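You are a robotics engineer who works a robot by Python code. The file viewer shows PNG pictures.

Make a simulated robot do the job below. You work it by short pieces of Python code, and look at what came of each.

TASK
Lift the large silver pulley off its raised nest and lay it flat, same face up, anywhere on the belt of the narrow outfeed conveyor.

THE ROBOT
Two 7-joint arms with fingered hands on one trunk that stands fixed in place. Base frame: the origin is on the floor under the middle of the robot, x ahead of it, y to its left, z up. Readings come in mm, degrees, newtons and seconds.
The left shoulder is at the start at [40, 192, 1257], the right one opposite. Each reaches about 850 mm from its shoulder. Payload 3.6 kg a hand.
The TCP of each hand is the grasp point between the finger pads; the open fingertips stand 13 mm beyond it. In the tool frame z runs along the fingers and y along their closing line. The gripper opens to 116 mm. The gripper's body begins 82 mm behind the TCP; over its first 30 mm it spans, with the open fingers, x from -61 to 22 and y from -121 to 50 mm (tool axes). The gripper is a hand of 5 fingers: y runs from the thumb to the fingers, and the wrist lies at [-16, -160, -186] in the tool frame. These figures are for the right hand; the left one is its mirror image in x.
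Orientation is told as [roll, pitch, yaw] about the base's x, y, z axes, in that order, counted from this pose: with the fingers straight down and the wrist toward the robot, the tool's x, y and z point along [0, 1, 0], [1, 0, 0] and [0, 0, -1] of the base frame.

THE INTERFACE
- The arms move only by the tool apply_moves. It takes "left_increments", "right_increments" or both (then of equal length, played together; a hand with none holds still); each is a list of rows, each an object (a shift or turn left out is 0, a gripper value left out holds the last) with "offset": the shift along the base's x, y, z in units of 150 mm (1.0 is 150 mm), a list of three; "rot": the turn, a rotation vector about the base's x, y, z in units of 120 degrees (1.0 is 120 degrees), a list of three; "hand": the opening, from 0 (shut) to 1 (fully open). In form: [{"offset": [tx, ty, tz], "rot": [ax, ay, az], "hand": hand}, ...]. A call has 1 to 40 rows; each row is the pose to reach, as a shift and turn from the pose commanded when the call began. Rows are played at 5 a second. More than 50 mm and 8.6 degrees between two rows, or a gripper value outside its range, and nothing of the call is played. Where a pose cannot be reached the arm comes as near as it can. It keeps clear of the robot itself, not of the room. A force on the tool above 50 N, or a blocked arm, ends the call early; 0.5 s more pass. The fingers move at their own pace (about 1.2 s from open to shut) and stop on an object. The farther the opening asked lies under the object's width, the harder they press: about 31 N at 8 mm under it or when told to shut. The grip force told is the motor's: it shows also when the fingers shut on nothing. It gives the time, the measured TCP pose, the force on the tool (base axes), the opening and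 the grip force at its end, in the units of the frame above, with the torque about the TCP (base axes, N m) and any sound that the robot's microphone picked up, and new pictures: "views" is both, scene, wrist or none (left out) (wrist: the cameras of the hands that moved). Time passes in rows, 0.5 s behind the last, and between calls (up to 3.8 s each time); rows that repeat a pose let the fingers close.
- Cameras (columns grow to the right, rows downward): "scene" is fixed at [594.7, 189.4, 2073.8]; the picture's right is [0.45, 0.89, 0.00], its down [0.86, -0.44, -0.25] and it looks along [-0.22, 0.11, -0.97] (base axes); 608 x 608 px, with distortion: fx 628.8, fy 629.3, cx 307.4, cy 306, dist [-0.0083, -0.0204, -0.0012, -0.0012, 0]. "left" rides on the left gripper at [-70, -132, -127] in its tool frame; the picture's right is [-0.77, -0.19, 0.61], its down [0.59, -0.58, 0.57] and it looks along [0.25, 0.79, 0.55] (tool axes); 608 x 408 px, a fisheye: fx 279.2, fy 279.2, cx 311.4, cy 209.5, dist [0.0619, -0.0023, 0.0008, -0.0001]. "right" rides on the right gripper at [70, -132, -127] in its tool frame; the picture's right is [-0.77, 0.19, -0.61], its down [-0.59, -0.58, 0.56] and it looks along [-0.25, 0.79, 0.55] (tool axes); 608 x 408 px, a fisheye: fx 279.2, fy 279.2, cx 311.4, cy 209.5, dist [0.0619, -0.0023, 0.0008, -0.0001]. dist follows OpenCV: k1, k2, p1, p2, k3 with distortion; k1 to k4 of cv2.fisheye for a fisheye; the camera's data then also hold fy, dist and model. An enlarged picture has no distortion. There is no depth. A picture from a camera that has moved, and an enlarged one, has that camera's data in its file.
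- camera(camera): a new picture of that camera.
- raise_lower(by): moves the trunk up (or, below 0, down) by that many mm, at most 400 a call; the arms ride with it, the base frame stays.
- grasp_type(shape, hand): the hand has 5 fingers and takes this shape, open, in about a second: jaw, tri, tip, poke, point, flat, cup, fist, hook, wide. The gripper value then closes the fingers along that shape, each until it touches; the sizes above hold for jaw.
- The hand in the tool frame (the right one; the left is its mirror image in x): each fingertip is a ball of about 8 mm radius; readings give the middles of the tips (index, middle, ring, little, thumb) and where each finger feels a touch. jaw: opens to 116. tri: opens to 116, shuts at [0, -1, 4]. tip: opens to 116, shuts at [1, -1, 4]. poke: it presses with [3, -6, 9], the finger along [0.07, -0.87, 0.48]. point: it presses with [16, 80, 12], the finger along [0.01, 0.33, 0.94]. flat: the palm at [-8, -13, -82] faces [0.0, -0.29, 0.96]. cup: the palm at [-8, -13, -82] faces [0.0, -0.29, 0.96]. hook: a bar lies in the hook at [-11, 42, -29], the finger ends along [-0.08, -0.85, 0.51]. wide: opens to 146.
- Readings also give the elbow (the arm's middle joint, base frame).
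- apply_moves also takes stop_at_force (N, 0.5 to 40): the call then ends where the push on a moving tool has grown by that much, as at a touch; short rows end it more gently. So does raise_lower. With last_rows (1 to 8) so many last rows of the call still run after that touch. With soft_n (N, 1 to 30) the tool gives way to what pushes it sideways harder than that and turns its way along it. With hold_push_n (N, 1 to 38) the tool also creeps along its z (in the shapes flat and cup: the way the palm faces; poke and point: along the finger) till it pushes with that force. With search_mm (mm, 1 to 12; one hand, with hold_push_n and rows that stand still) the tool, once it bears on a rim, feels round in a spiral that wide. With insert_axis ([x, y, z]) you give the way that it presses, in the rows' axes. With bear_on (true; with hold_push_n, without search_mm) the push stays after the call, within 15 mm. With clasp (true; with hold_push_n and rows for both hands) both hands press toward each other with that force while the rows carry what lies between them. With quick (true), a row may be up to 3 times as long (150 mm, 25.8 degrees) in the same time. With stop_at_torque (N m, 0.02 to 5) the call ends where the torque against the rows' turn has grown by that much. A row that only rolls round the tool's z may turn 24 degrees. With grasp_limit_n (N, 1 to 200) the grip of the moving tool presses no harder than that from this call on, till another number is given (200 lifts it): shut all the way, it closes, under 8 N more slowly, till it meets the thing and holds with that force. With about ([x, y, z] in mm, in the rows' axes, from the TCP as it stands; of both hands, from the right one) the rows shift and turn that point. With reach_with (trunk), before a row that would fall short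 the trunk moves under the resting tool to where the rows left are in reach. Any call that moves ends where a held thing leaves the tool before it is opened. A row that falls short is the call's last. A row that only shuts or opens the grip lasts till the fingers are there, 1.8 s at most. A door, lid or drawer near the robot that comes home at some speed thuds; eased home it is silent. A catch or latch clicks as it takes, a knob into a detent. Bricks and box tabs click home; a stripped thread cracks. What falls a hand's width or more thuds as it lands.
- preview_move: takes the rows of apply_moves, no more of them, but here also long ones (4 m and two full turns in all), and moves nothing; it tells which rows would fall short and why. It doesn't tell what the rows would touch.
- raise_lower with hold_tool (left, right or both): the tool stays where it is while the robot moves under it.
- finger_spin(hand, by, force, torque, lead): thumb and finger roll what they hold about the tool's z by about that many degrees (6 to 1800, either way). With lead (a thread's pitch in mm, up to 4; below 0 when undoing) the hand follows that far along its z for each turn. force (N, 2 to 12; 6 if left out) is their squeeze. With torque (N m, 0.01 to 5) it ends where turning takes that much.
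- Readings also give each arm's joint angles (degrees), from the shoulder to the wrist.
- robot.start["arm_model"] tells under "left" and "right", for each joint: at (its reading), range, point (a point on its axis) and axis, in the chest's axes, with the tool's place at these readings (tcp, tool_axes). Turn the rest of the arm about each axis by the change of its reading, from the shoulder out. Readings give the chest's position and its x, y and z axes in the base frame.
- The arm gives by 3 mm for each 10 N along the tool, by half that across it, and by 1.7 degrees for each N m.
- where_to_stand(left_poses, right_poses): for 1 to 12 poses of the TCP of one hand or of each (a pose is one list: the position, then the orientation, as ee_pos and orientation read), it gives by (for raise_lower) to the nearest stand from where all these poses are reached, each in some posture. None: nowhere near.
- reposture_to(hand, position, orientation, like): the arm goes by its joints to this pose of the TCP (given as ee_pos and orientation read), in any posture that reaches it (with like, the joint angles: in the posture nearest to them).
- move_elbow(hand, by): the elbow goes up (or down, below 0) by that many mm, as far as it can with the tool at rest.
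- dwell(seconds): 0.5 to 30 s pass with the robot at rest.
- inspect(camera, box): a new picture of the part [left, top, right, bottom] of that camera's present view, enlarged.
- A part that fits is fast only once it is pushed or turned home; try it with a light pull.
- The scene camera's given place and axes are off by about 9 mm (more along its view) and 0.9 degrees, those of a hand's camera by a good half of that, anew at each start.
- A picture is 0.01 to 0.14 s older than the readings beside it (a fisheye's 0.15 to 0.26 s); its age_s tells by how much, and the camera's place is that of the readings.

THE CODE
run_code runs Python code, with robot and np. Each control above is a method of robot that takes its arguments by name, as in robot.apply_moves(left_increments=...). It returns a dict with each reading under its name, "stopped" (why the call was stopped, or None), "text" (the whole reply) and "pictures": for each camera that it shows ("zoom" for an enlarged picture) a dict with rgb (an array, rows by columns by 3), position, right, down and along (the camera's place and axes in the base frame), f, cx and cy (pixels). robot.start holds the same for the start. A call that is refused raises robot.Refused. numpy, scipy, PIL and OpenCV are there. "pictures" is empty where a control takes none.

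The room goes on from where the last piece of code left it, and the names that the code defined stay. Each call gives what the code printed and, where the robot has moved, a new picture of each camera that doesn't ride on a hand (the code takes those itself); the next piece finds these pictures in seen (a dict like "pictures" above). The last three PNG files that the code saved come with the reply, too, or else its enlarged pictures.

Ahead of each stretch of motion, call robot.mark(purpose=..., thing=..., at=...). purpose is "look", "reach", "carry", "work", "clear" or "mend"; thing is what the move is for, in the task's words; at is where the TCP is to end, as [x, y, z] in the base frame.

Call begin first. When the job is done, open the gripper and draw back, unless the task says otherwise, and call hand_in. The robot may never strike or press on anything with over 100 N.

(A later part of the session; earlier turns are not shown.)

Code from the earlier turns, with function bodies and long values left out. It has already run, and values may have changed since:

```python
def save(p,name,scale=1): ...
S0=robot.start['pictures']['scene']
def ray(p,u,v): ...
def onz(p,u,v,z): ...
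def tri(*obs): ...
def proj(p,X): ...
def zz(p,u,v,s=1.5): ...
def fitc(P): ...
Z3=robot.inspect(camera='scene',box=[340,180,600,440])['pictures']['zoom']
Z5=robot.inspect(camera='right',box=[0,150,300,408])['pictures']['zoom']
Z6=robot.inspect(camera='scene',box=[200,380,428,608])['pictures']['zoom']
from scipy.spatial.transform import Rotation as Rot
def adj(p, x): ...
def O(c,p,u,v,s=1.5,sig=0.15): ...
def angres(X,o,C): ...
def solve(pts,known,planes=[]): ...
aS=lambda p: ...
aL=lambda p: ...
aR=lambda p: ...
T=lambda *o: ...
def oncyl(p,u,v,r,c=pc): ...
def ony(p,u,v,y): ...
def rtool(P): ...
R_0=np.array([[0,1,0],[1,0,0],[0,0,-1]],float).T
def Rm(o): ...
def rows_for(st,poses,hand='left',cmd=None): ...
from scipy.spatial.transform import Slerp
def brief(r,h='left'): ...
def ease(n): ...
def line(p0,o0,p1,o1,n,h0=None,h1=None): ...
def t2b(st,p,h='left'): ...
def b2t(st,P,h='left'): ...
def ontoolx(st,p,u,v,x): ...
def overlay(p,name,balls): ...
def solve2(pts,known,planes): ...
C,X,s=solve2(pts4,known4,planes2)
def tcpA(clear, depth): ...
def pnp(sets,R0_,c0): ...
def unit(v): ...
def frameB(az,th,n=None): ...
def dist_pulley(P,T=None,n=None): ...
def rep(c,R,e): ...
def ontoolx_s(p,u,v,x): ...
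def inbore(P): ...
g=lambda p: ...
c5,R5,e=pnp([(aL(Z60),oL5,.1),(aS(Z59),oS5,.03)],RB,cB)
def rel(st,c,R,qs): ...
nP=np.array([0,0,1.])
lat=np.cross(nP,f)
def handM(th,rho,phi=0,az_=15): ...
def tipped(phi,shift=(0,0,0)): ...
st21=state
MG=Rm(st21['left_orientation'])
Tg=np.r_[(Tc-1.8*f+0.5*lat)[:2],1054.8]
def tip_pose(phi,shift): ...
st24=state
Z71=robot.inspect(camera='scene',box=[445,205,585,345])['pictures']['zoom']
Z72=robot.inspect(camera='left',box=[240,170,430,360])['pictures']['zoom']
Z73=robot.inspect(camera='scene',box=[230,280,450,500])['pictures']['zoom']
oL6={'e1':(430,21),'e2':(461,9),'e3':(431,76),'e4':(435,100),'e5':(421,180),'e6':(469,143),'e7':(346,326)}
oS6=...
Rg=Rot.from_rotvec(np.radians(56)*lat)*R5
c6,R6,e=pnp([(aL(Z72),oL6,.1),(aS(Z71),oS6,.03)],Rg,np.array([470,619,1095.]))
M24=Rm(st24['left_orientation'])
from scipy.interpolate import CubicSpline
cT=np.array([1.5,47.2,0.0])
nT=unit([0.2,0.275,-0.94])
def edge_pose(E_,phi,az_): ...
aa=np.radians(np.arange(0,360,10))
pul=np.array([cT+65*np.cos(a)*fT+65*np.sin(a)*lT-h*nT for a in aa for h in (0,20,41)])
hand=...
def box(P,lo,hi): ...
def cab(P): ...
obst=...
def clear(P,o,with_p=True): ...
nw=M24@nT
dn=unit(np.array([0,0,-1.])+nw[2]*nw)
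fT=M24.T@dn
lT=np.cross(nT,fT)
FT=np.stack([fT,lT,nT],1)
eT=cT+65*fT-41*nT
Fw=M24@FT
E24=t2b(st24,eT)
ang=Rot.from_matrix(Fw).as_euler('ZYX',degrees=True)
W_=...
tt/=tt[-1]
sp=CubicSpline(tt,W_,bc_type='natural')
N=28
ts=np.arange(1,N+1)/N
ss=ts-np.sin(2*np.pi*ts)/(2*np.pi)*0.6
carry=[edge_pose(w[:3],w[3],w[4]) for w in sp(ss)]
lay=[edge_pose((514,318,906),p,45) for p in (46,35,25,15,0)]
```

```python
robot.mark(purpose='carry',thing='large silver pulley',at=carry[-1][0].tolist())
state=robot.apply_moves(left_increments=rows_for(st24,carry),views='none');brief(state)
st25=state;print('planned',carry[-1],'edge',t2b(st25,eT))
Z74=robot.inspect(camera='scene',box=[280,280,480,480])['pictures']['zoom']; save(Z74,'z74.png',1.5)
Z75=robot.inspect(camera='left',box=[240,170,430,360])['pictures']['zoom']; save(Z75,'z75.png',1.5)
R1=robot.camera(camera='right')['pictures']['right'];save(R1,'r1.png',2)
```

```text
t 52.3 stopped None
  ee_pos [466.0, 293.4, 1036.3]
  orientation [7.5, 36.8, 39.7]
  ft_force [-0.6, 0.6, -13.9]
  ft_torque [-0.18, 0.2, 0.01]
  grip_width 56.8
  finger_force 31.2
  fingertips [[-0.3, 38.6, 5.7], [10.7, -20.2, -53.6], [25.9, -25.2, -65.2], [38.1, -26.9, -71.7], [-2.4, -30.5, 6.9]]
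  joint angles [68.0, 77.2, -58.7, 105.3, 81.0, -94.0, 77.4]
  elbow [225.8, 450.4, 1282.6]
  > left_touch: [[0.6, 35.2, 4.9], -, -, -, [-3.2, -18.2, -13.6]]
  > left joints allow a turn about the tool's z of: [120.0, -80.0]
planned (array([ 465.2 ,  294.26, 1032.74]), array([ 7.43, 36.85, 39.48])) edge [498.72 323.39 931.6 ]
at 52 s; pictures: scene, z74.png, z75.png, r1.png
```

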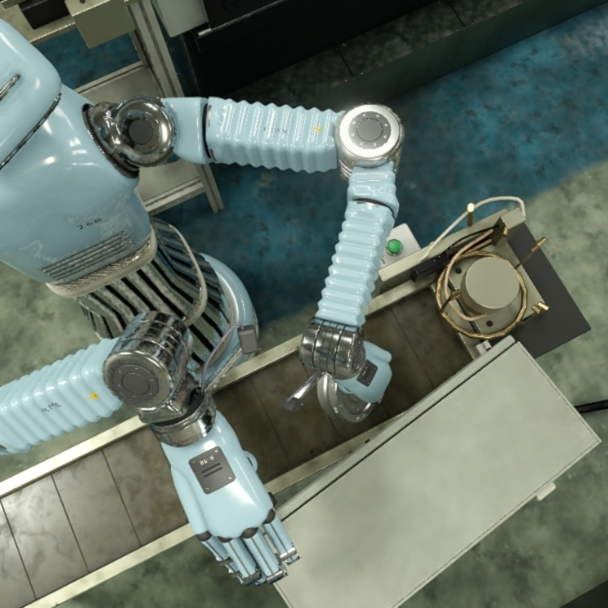

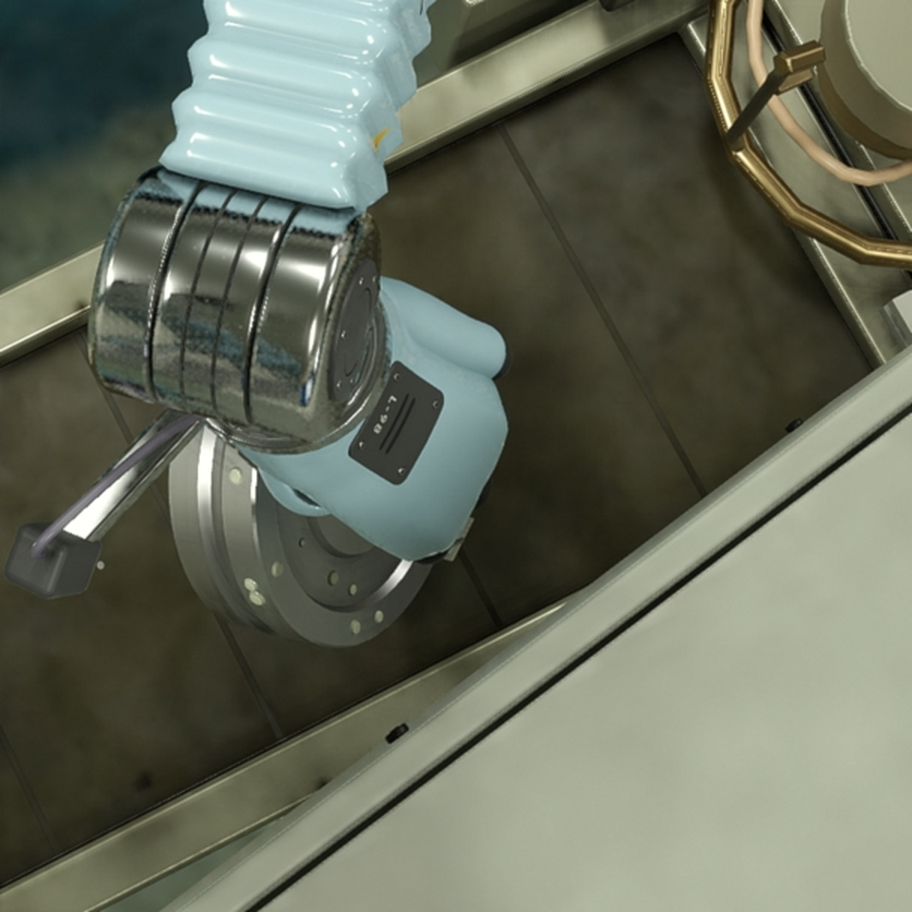

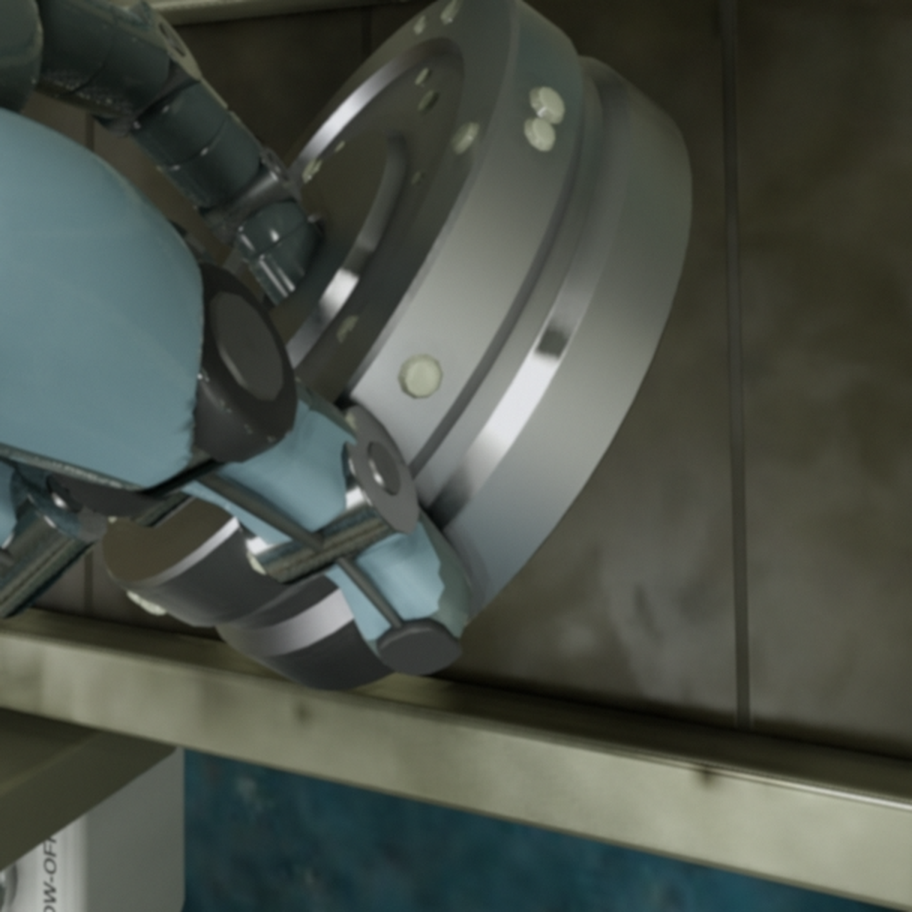

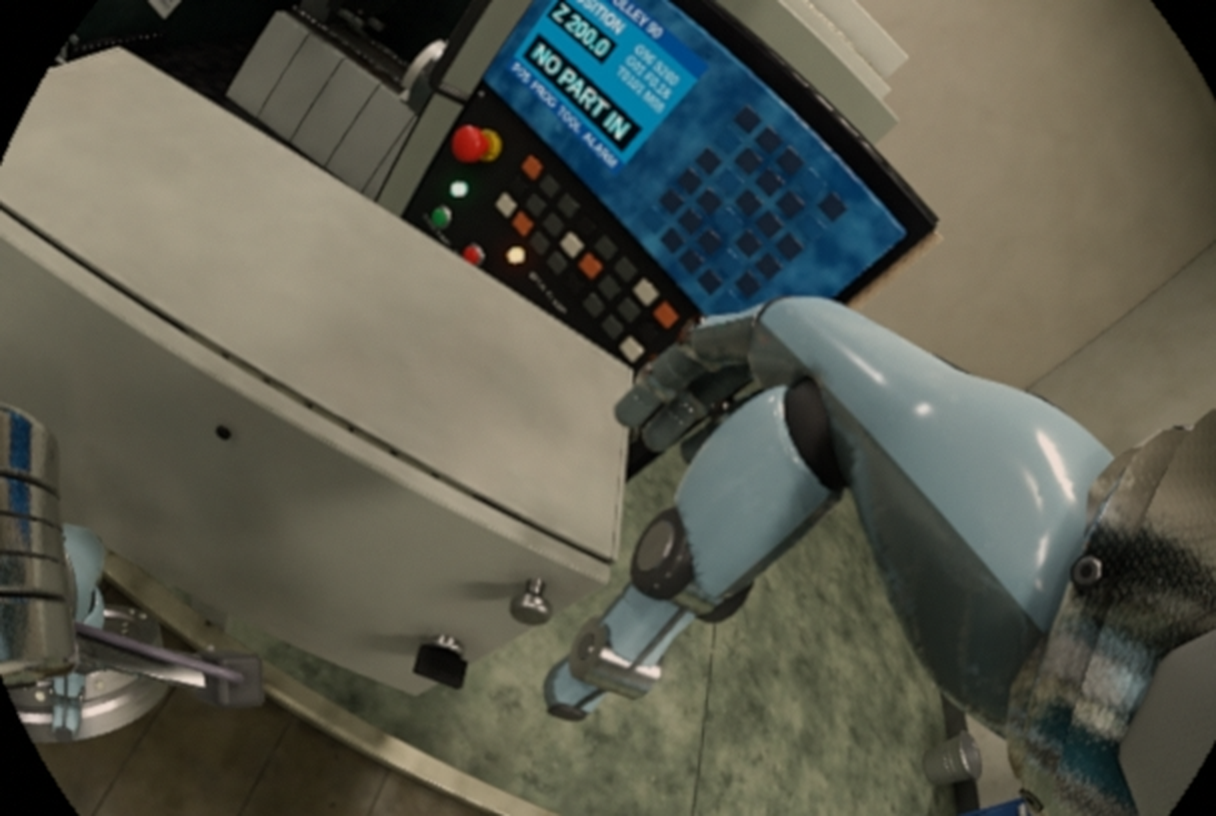

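```python
poses=[edge_pose(E_,p,45) for E_,p in [((502,322,928),52),((508,320,922),50.5),((513,318.5,916),49.3),((514,318,910),49),((514,318,903),49),((514,318,896),49)]]
robot.mark(purpose='carry',thing='large silver pulley',at=edge_pose((514,318,906),49,45)[0].tolist())
state=robot.apply_moves(left_increments=rows_for(st25,poses),stop_at_force=5,views='none');brief(state)
st26=state;print('edge',t2b(st26,eT))
Z76=robot.inspect(camera='left',box=[240,170,430,360])['pictures']['zoom']; save(Z76,'z76.png',1.5)
```

```text
t 54.7 stopped stopped in row 6 (left hand): the force on the tool changed by as much as was asked; the commanded pose now lies on the row's line, as far along as the tool got
  ee_pos [474.4, 283.8, 1003.0]
  orientation [8.0, 32.9, 40.0]
  ft_force [-0.6, -0.4, -13.7]
  ft_torque [-0.2, 0.2, 0.02]
  grip_width 56.9
  finger_force 31.0
  fingertips [[0.2, 37.9, 6.2], [10.7, -20.2, -53.6], [25.9, -25.2, -65.2], [38.1, -26.9, -71.7], [0.0, -30.3, 5.6]]
  joint angles [65.9, 73.7, -60.9, 106.8, 73.7, -91.9, 82.0]
  elbow [239.8, 442.1, 1261.2]
  > left_touch: [[-0.3, 34.3, 4.9], -, -, -, [-2.9, -17.8, -12.6]]
  > left joints allow a turn about the tool's z of: [120.0, -80.0]
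  > stopped in row 6 (left hand): the force on the tool changed by as much as was asked; the commanded pose now lies on the row's line, as far along as the tool got
edge [512.02 318.86 901.58]
at 55 s; pictures: scene, z76.png
```

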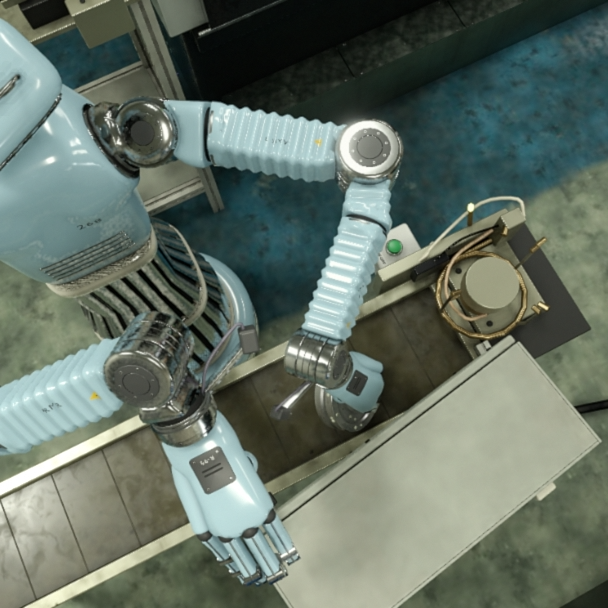

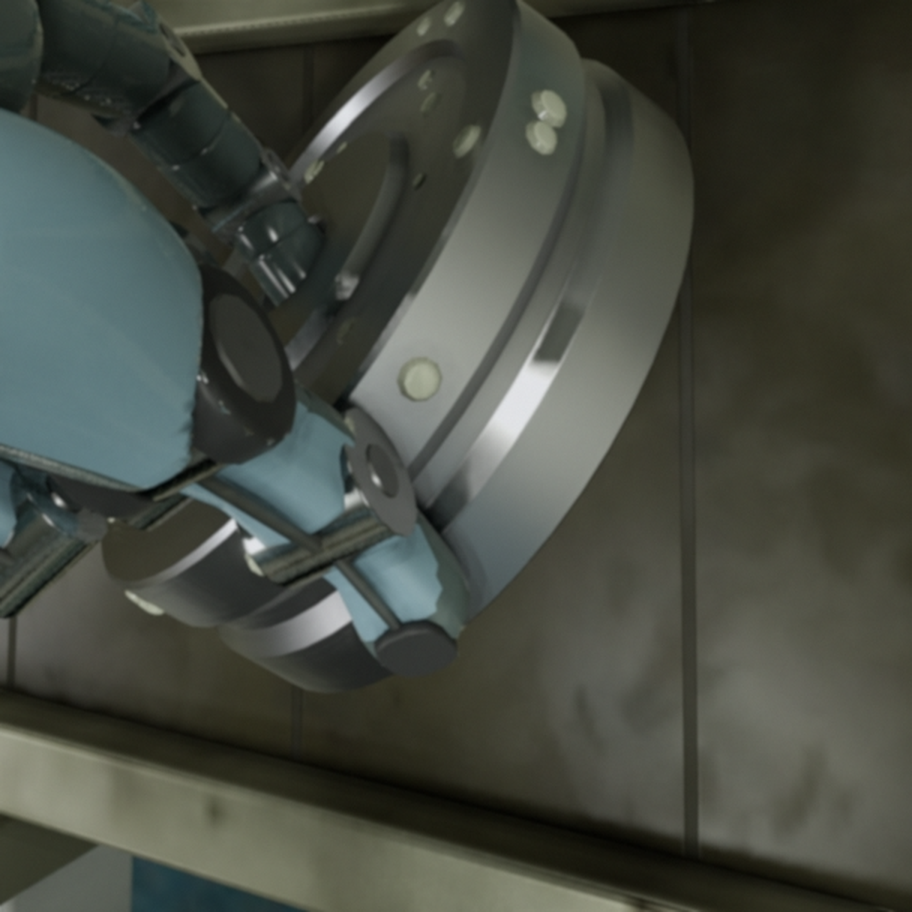

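```python
E26=t2b(st26,eT);ang=Rot.from_matrix(Rm(st26['left_orientation'])@FT).as_euler('ZYX',degrees=True);print(ang)
seq=[(48.3,-3),(46.5,-5),(43,-5),(38.5,-5),(33.5,-5),(28.5,-5),(23.5,-5),(18.5,-5),(14,-5),(10,-5),(6.5,-5),(3.7,-5),(1.7,-5.5),(0.5,-6.5),(0,-8)]
poses=[edge_pose(E26+[0,0,dz],p,ang[0]) for p,dz in seq]
pv=robot.preview_move(left_increments=rows_for(st26,poses));print(pv['text'])
if pv['text'].startswith('every row'):
    robot.mark(purpose='carry',thing='large silver pulley',at=poses[-1][0].tolist())
    state=robot.apply_moves(left_increments=rows_for(st26,poses),views='none');brief(state)
    st27=state;print('planned',poses[-1],'edge',t2b(st27,eT),'centre',t2b(st27,cT))
    Z77=robot.inspect(camera='scene',box=[270,310,410,450])['pictures']['zoom']; save(Z77,'z77.png',1.5)
    Z78=robot.inspect(camera='left',box=[240,170,430,360])['pictures']['zoom']; save(Z78,'z78.png',1.5)
```

```text
[45.31 49.02  0.15]
every row is in reach
left fingertips at the last pose, as now bent (base frame): [[462.0, 267.0, 926.0], [409.0, 217.0, 969.0], [394.0, 222.0, 981.0], [383.0, 227.0, 989.0], [413.0, 224.0, 907.0]]
t 58.2 stopped None
  ee_pos [433.8, 240.8, 929.5]
  orientation [11.9, -16.4, 40.9]
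  ft_force [0.9, 0.5, 5.3]
  ft_torque [-0.26, 0.27, -0.01]
  grip_width 56.6
  finger_force 16.0
  fingertips [[0.0, 37.6, 4.6], [9.6, -19.7, -55.2], [25.7, -24.0, -65.5], [38.1, -26.9, -71.7], [0.2, -32.2, 5.7]]
  joint angles [84.3, 42.7, -117.5, 125.1, 37.6, -115.9, 149.2]
  elbow [346.4, 307.0, 1246.2]
  > left_touch: [[-0.2, 34.1, 3.9], -, -, -, [-1.6, -19.1, -12.8]]
  > left joints allow a turn about the tool's z of: [100.0, -30.0]
planned (array([432.94, 241.99, 921.29]), array([ 12.01, -15.97,  40.72])) edge [512.87 317.97 902.6 ] centre [467.   271.5  943.12]
at 58 s; pictures: scene, z77.png, z78.png
```

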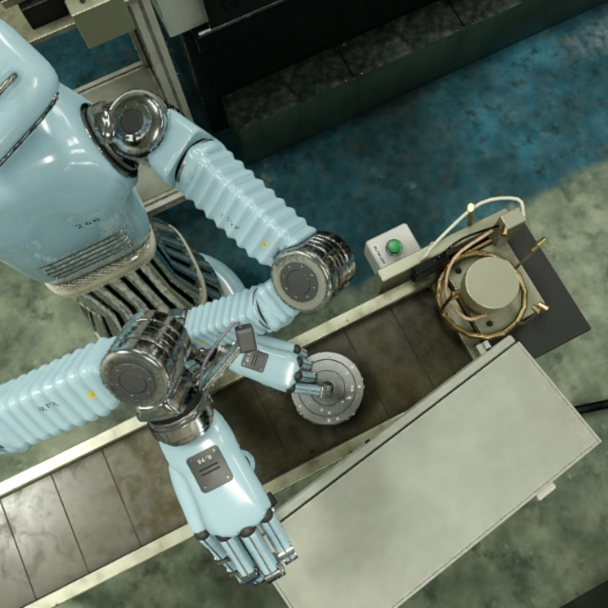

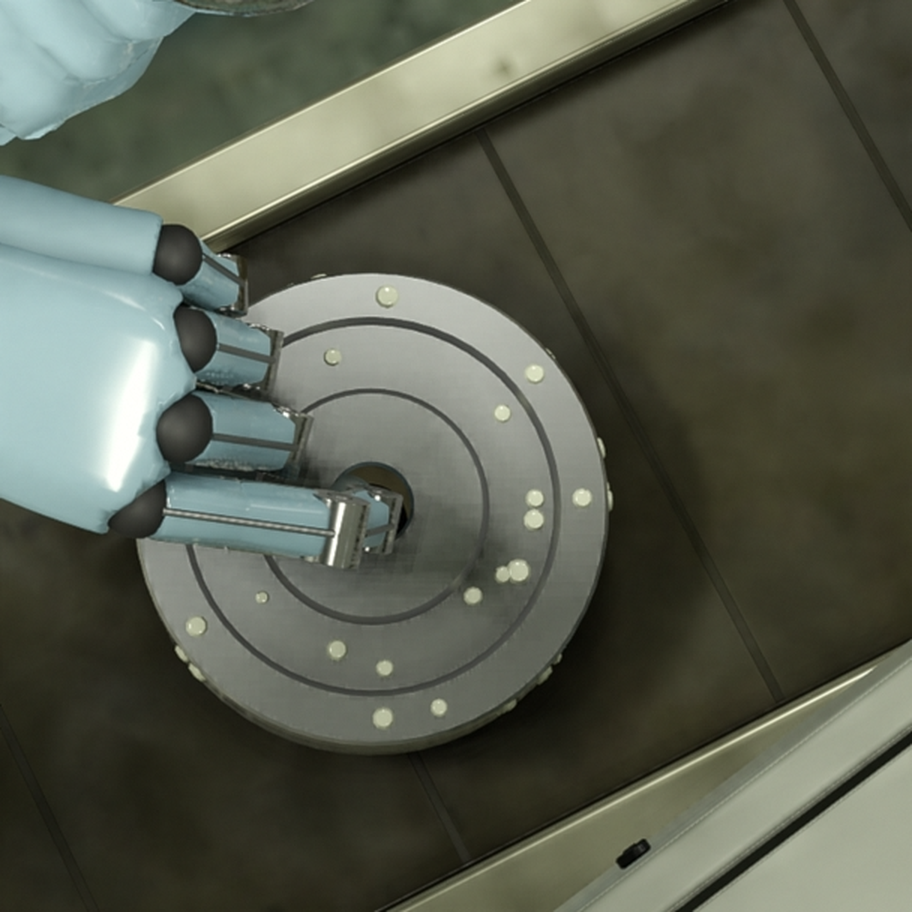

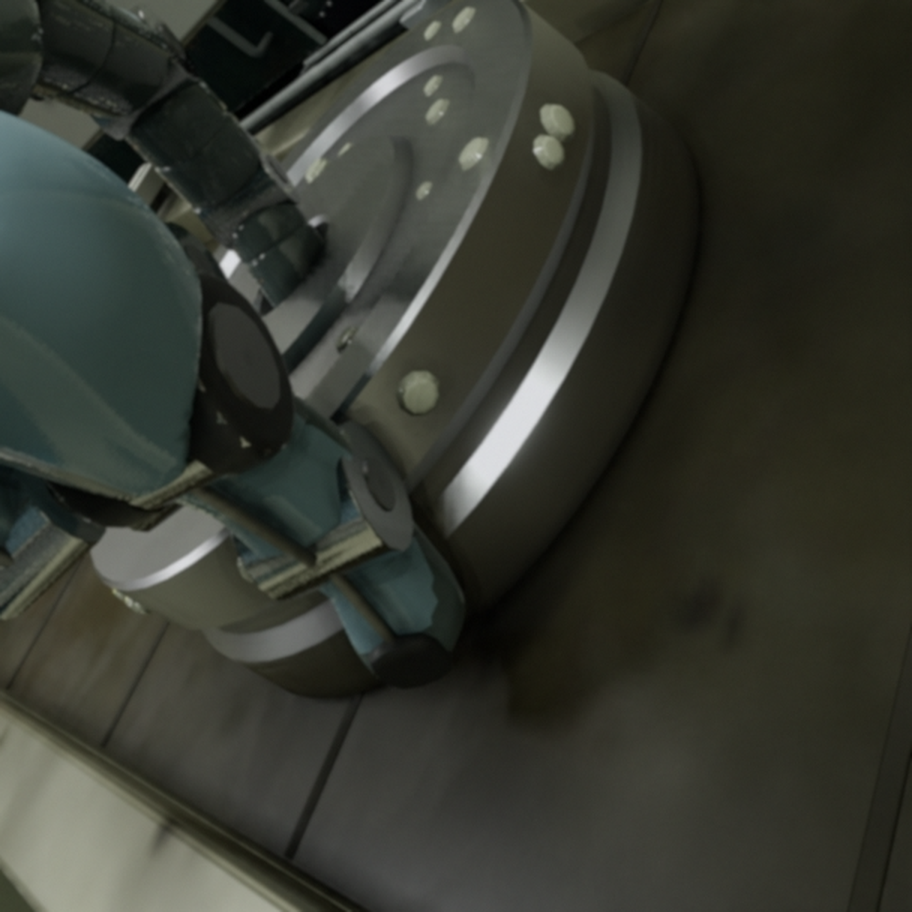

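```python
fb=np.array([np.cos(np.radians(44)),np.sin(np.radians(44)),0])
o=((1.5*fb+np.array([0,0,4.0]))/150).tolist()
robot.mark(purpose='clear',thing='large silver pulley',at=(np.array(st27['left_ee_pos'])+[0,0,1]).tolist())
state=robot.apply_moves(left_increments=[{'offset':(np.array(o)*0.5).tolist(),'hand':0.57},{'offset':o,'hand':0.57}],views='none');brief(state)
st28=state
Cb=onz(*zz(aS(Z77),372,506),943);print('pulley centre',Cb)
for i in (0,4):
    w=t2b(st28,st28['left_fingertips'][i])-Cb;print(w@fb,w@np.cross([0,0,1],fb),w[2])
Z79=robot.inspect(camera='scene',box=[270,310,410,450])['pictures']['zoom']; save(Z79,'z79.png',1.5)
p0=np.array(st28['left_ee_pos']);o0=st28['left_orientation']
end=np.array([400,330,1110.]);oE=[4,0,20]
sl=Slerp([0,1],Rot.from_euler('xyz',[o0,oE],degrees=True))
ctrl=[p0,p0+[0,0,70],p0+[0,0,130],end];back=[]
for t in ease(11):
    P=(1-t)**3*ctrl[0]+3*(1-t)**2*t*ctrl[1]+3*(1-t)*t*t*ctrl[2]+t**3*ctrl[3]
    u=float(np.clip((t-0.12)/0.88,0,1));back.append((P,sl(u).as_euler('xyz',degrees=True),0.57+0.43*float(np.clip((t-0.2)/0.6,0,1))))
    print(P.round(1),back[-1][1].round(),round(back[-1][2],2))
print(robot.preview_move(left_increments=rows_for(st28,back))['text'])
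```

```text
t 59.8 stopped None
  ee_pos [434.8, 241.6, 924.6]
  orientation [12.0, -16.4, 40.9]
  ft_force [-1.7, -0.5, 1.8]
  ft_torque [0.03, 0.05, 0.0]
  grip_width 65.0
  finger_force 0.1
  fingertips [[-1.1, 41.5, 3.8], [9.4, -20.0, -47.7], [25.0, -27.0, -52.2], [37.2, -28.5, -62.7], [-1.3, -40.9, 5.4]]
  joint angles [83.8, 42.7, -117.7, 124.5, 37.0, -115.6, 149.1]
  elbow [343.7, 304.8, 1240.2]
  > left_touch: [[-6.1, 49.6, -2.3], [9.6, -12.3, -17.2], -, -, -]
  > left joints allow a turn about the tool's z of: [100.0, -30.0]
pulley centre [467.44 270.92 943.  ]
-3.00200793905016 -0.9167745538289795 -10.467959908217267
-81.47344533539362 3.4703165795731397 -35.27414753023936
[434.8 241.6 929.5] [ 12. -16.  41.] 0.57
[434.8 241.7 942.7] [ 12. -16.  41.] 0.57
[434.6 242.1 962. ] [ 12. -15.  39.] 0.57
[433.9 244.  985.1] [ 11. -13.  37.] 0.64
[ 432.   248.7 1010.2] [ 10. -10.  34.] 0.74
[ 428.4  257.8 1035.2] [ 9. -8. 30.] 0.83
[ 422.9  271.9 1058.7] [ 7. -5. 27.] 0.93
[ 415.8  289.9 1079.2] [ 6. -3. 24.] 1.0
[ 408.3  308.8 1095.4] [ 5. -1. 22.] 1.0
[ 402.4  324.  1106.1] [ 4. -0. 21.] 1.0
[ 400.  330. 1110.] [ 4.  0. 20.] 1.0
left hand would fall short: row 6, 7, 8, 9, 10, 11 (row 6: joint 3, 4 at its end (1 is at the shoulder); short by 4.0 mm and 1.0 degrees; another posture of the arm reaches the last pose; with reach_with the robot looks for a place from which the rows are in reach)
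left fingertips at the last pose, as now bent (base frame): [[439.0, 345.0, 1107.0], [379.0, 330.0, 1158.0], [368.0, 341.0, 1164.0], [363.0, 352.0, 1176.0], [362.0, 316.0, 1106.0]]
at 60 s; pictures: scene, z79.png
```

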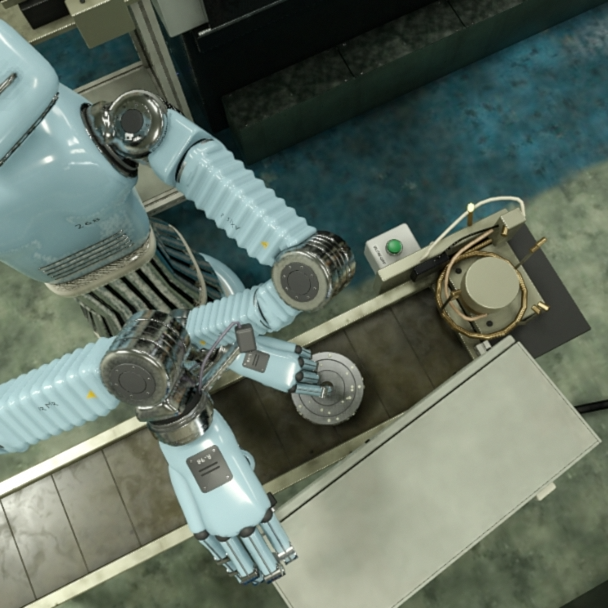

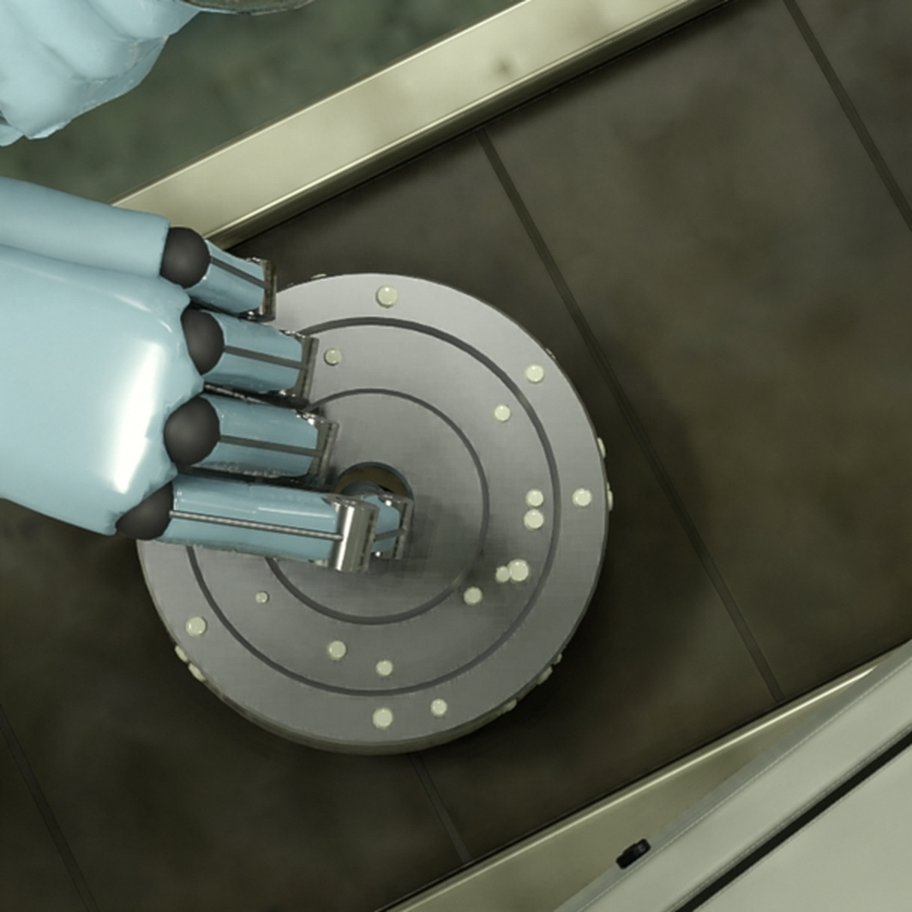

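```python
end=np.array([445,330,1090.]);oE=[4,12,25]
sl=Slerp([0,1],Rot.from_euler('xyz',[o0,oE],degrees=True))
lb=np.cross([0,0,1],fb)
ctrl=[p0+0.8*lb,p0+0.8*lb+[0,0,70],p0+[5,10,120],end];back=[]
for t in ease(11):
    P=(1-t)**3*ctrl[0]+3*(1-t)**2*t*ctrl[1]+3*(1-t)*t*t*ctrl[2]+t**3*ctrl[3]
    u=float(np.clip((t-0.1)/0.9,0,1));h=0.57+0.43*float(np.clip((t-0.2)/0.6,0,1));back.append((P,sl(u).as_euler('xyz',degrees=True),min(1.0,h)))
    w=8+58*h;Mh=Rm(back[-1][1])
    print(P.round(1),back[-1][1].round(),round(h,2),[round(dist_pulley(P+Mh@np.array(q),Cb,np.array([0,0,1.])),1) for q in [(0,w,4),(0,-w,4)]],round(float(cab(P+Mh@np.array([0,w+20,-30])))))
pv=robot.preview_move(left_increments=rows_for(st28,back));print(pv['text'])
if pv['text'].startswith('every row'):
    robot.mark(purpose='clear',thing='large silver pulley',at=end.tolist())
    state=robot.apply_moves(left_increments=rows_for(st28,back),views='none');brief(state)
    Z80=robot.inspect(camera='scene',box=[270,310,410,450])['pictures']['zoom']; save(Z80,'z80.png',1.5)
    L8=robot.camera(camera='left')['pictures']['left'];save(L8,'l8.png',2)
    Z81=robot.inspect(camera='right',box=[0,280,140,408])['pictures']['zoom']; save(Z81,'z81.png',1.2)
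```

```text
[434.3 242.2 929.5] [ 12. -16.  41.] 0.57 [np.float64(-5.7), np.float64(17.2)] 108
[434.4 242.4 942.5] [ 12. -16.  41.] 0.57 [np.float64(7.3), np.float64(16.9)] 108
[434.8 243.5 961. ] [ 12. -14.  40.] 0.57 [np.float64(24.0), np.float64(17.2)] 105
[435.6 246.3 982.7] [ 11. -10.  38.] 0.64 [np.float64(43.6), np.float64(34.0)] 97
[ 436.9  252.3 1005.4] [10. -6. 35.] 0.74 [np.float64(63.5), np.float64(57.4)] 87
[ 438.5  262.2 1027.3] [ 9. -1. 33.] 0.83 [np.float64(81.7), np.float64(81.7)] 76
[ 440.4  276.4 1047.4] [ 8.  3. 31.] 0.93 [np.float64(97.4), np.float64(105.3)] 64
[ 442.2  293.6 1064.6] [ 6.  6. 29.] 1.0 [np.float64(110.2), np.float64(126.5)] 53
[ 443.6  311.  1078. ] [ 5.  9. 27.] 1.0 [np.float64(121.0), np.float64(143.0)] 47
[ 444.6  324.6 1086.8] [ 4. 11. 25.] 1.0 [np.float64(129.2), np.float64(154.3)] 43
[ 445.  330. 1090.] [ 4. 12. 25.] 1.0 [np.float64(132.4), np.float64(158.5)] 42
every row is in reach
left fingertips at the last pose, as now bent (base frame): [[481.0, 347.0, 1078.0], [434.0, 333.0, 1142.0], [423.0, 344.0, 1149.0], [419.0, 354.0, 1161.0], [408.0, 313.0, 1094.0]]
t 62.4 stopped None
  ee_pos [445.8, 331.9, 1090.2]
  orientation [3.7, 12.1, 24.9]
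  ft_force [0.8, 0.5, -0.3]
  ft_torque [0.05, -0.04, -0.03]
  grip_width 115.9
  finger_force 0.1
  fingertips [[1.0, 65.8, 5.2], [9.2, -21.6, -41.0], [25.4, -26.6, -51.1], [36.7, -29.0, -59.7], [-0.4, -67.8, 4.6]]
  joint angles [114.2, 99.5, -113.1, 131.4, 64.5, -69.1, 82.8]
  elbow [128.3, 472.1, 1381.2]
  > left joints allow a turn about the tool's z of: [40.0, -120.0]
at 62 s; pictures: scene, z80.png, l8.png, z81.png
```

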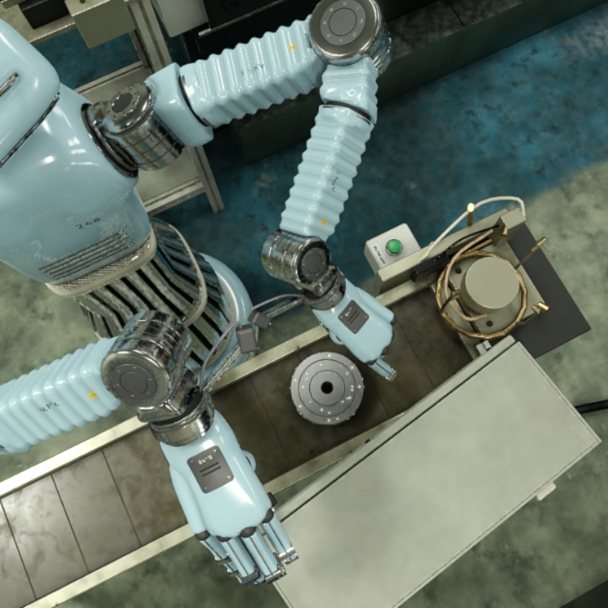

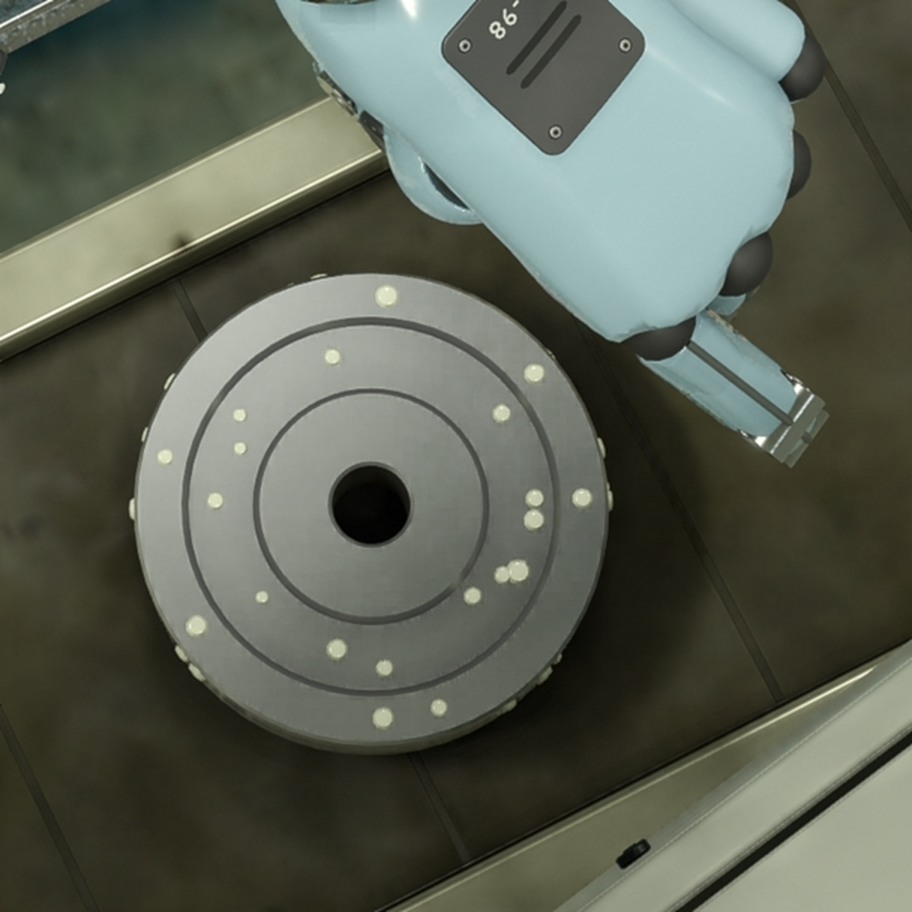

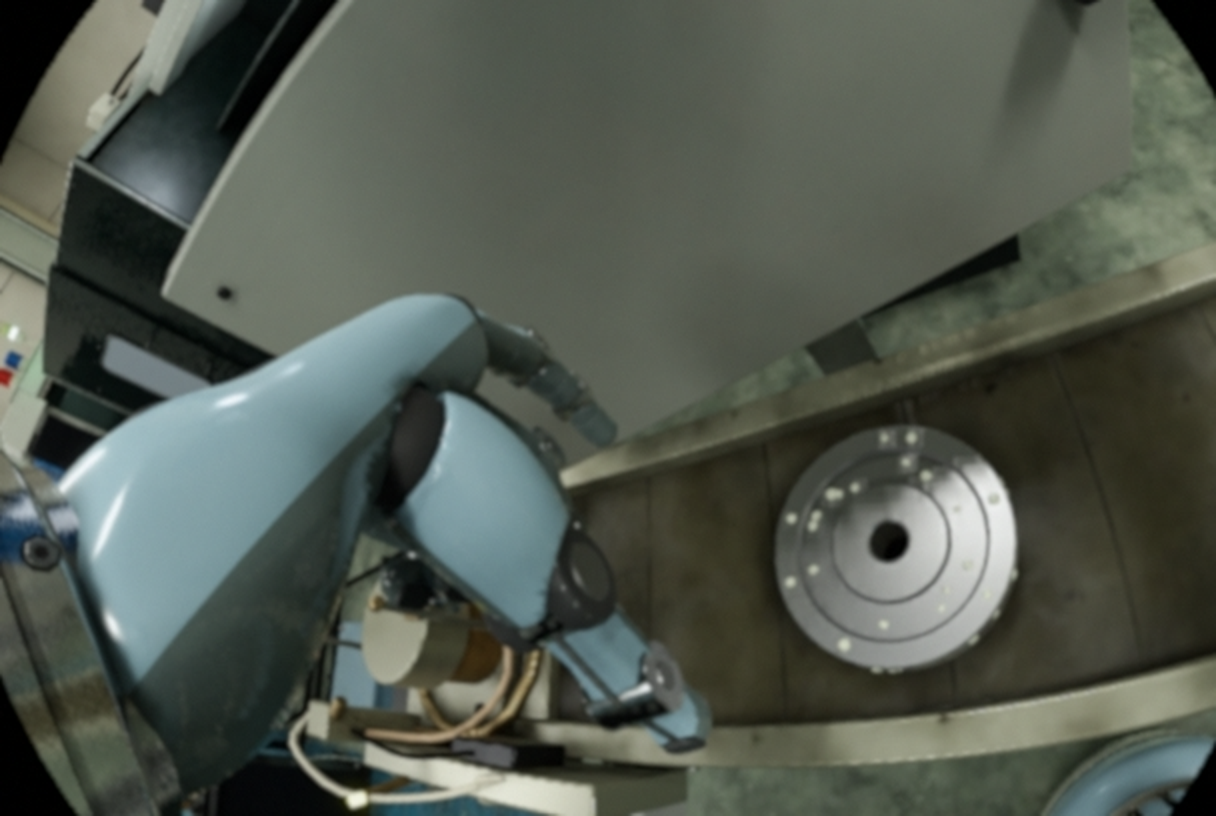

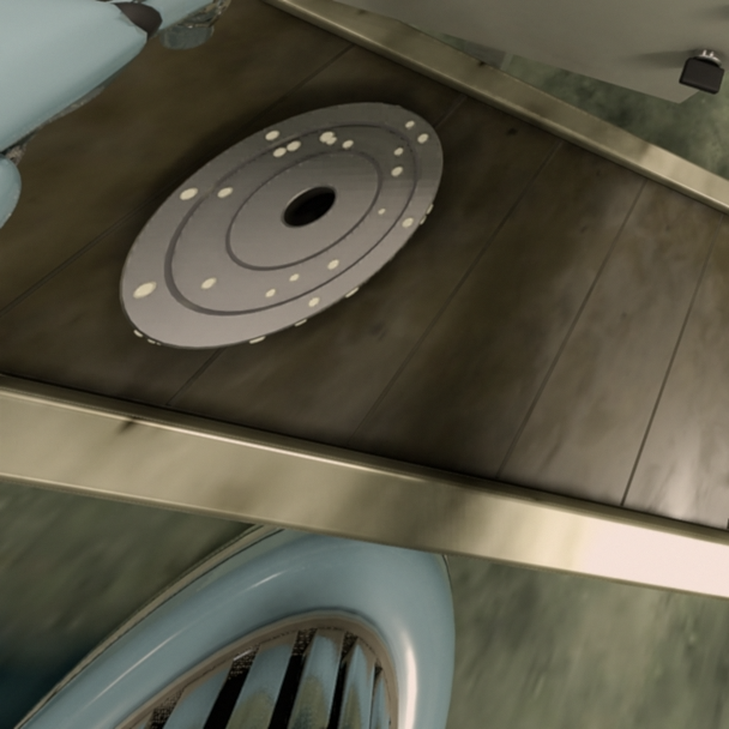

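Request:
hand_in()

```text
Handed in.
```

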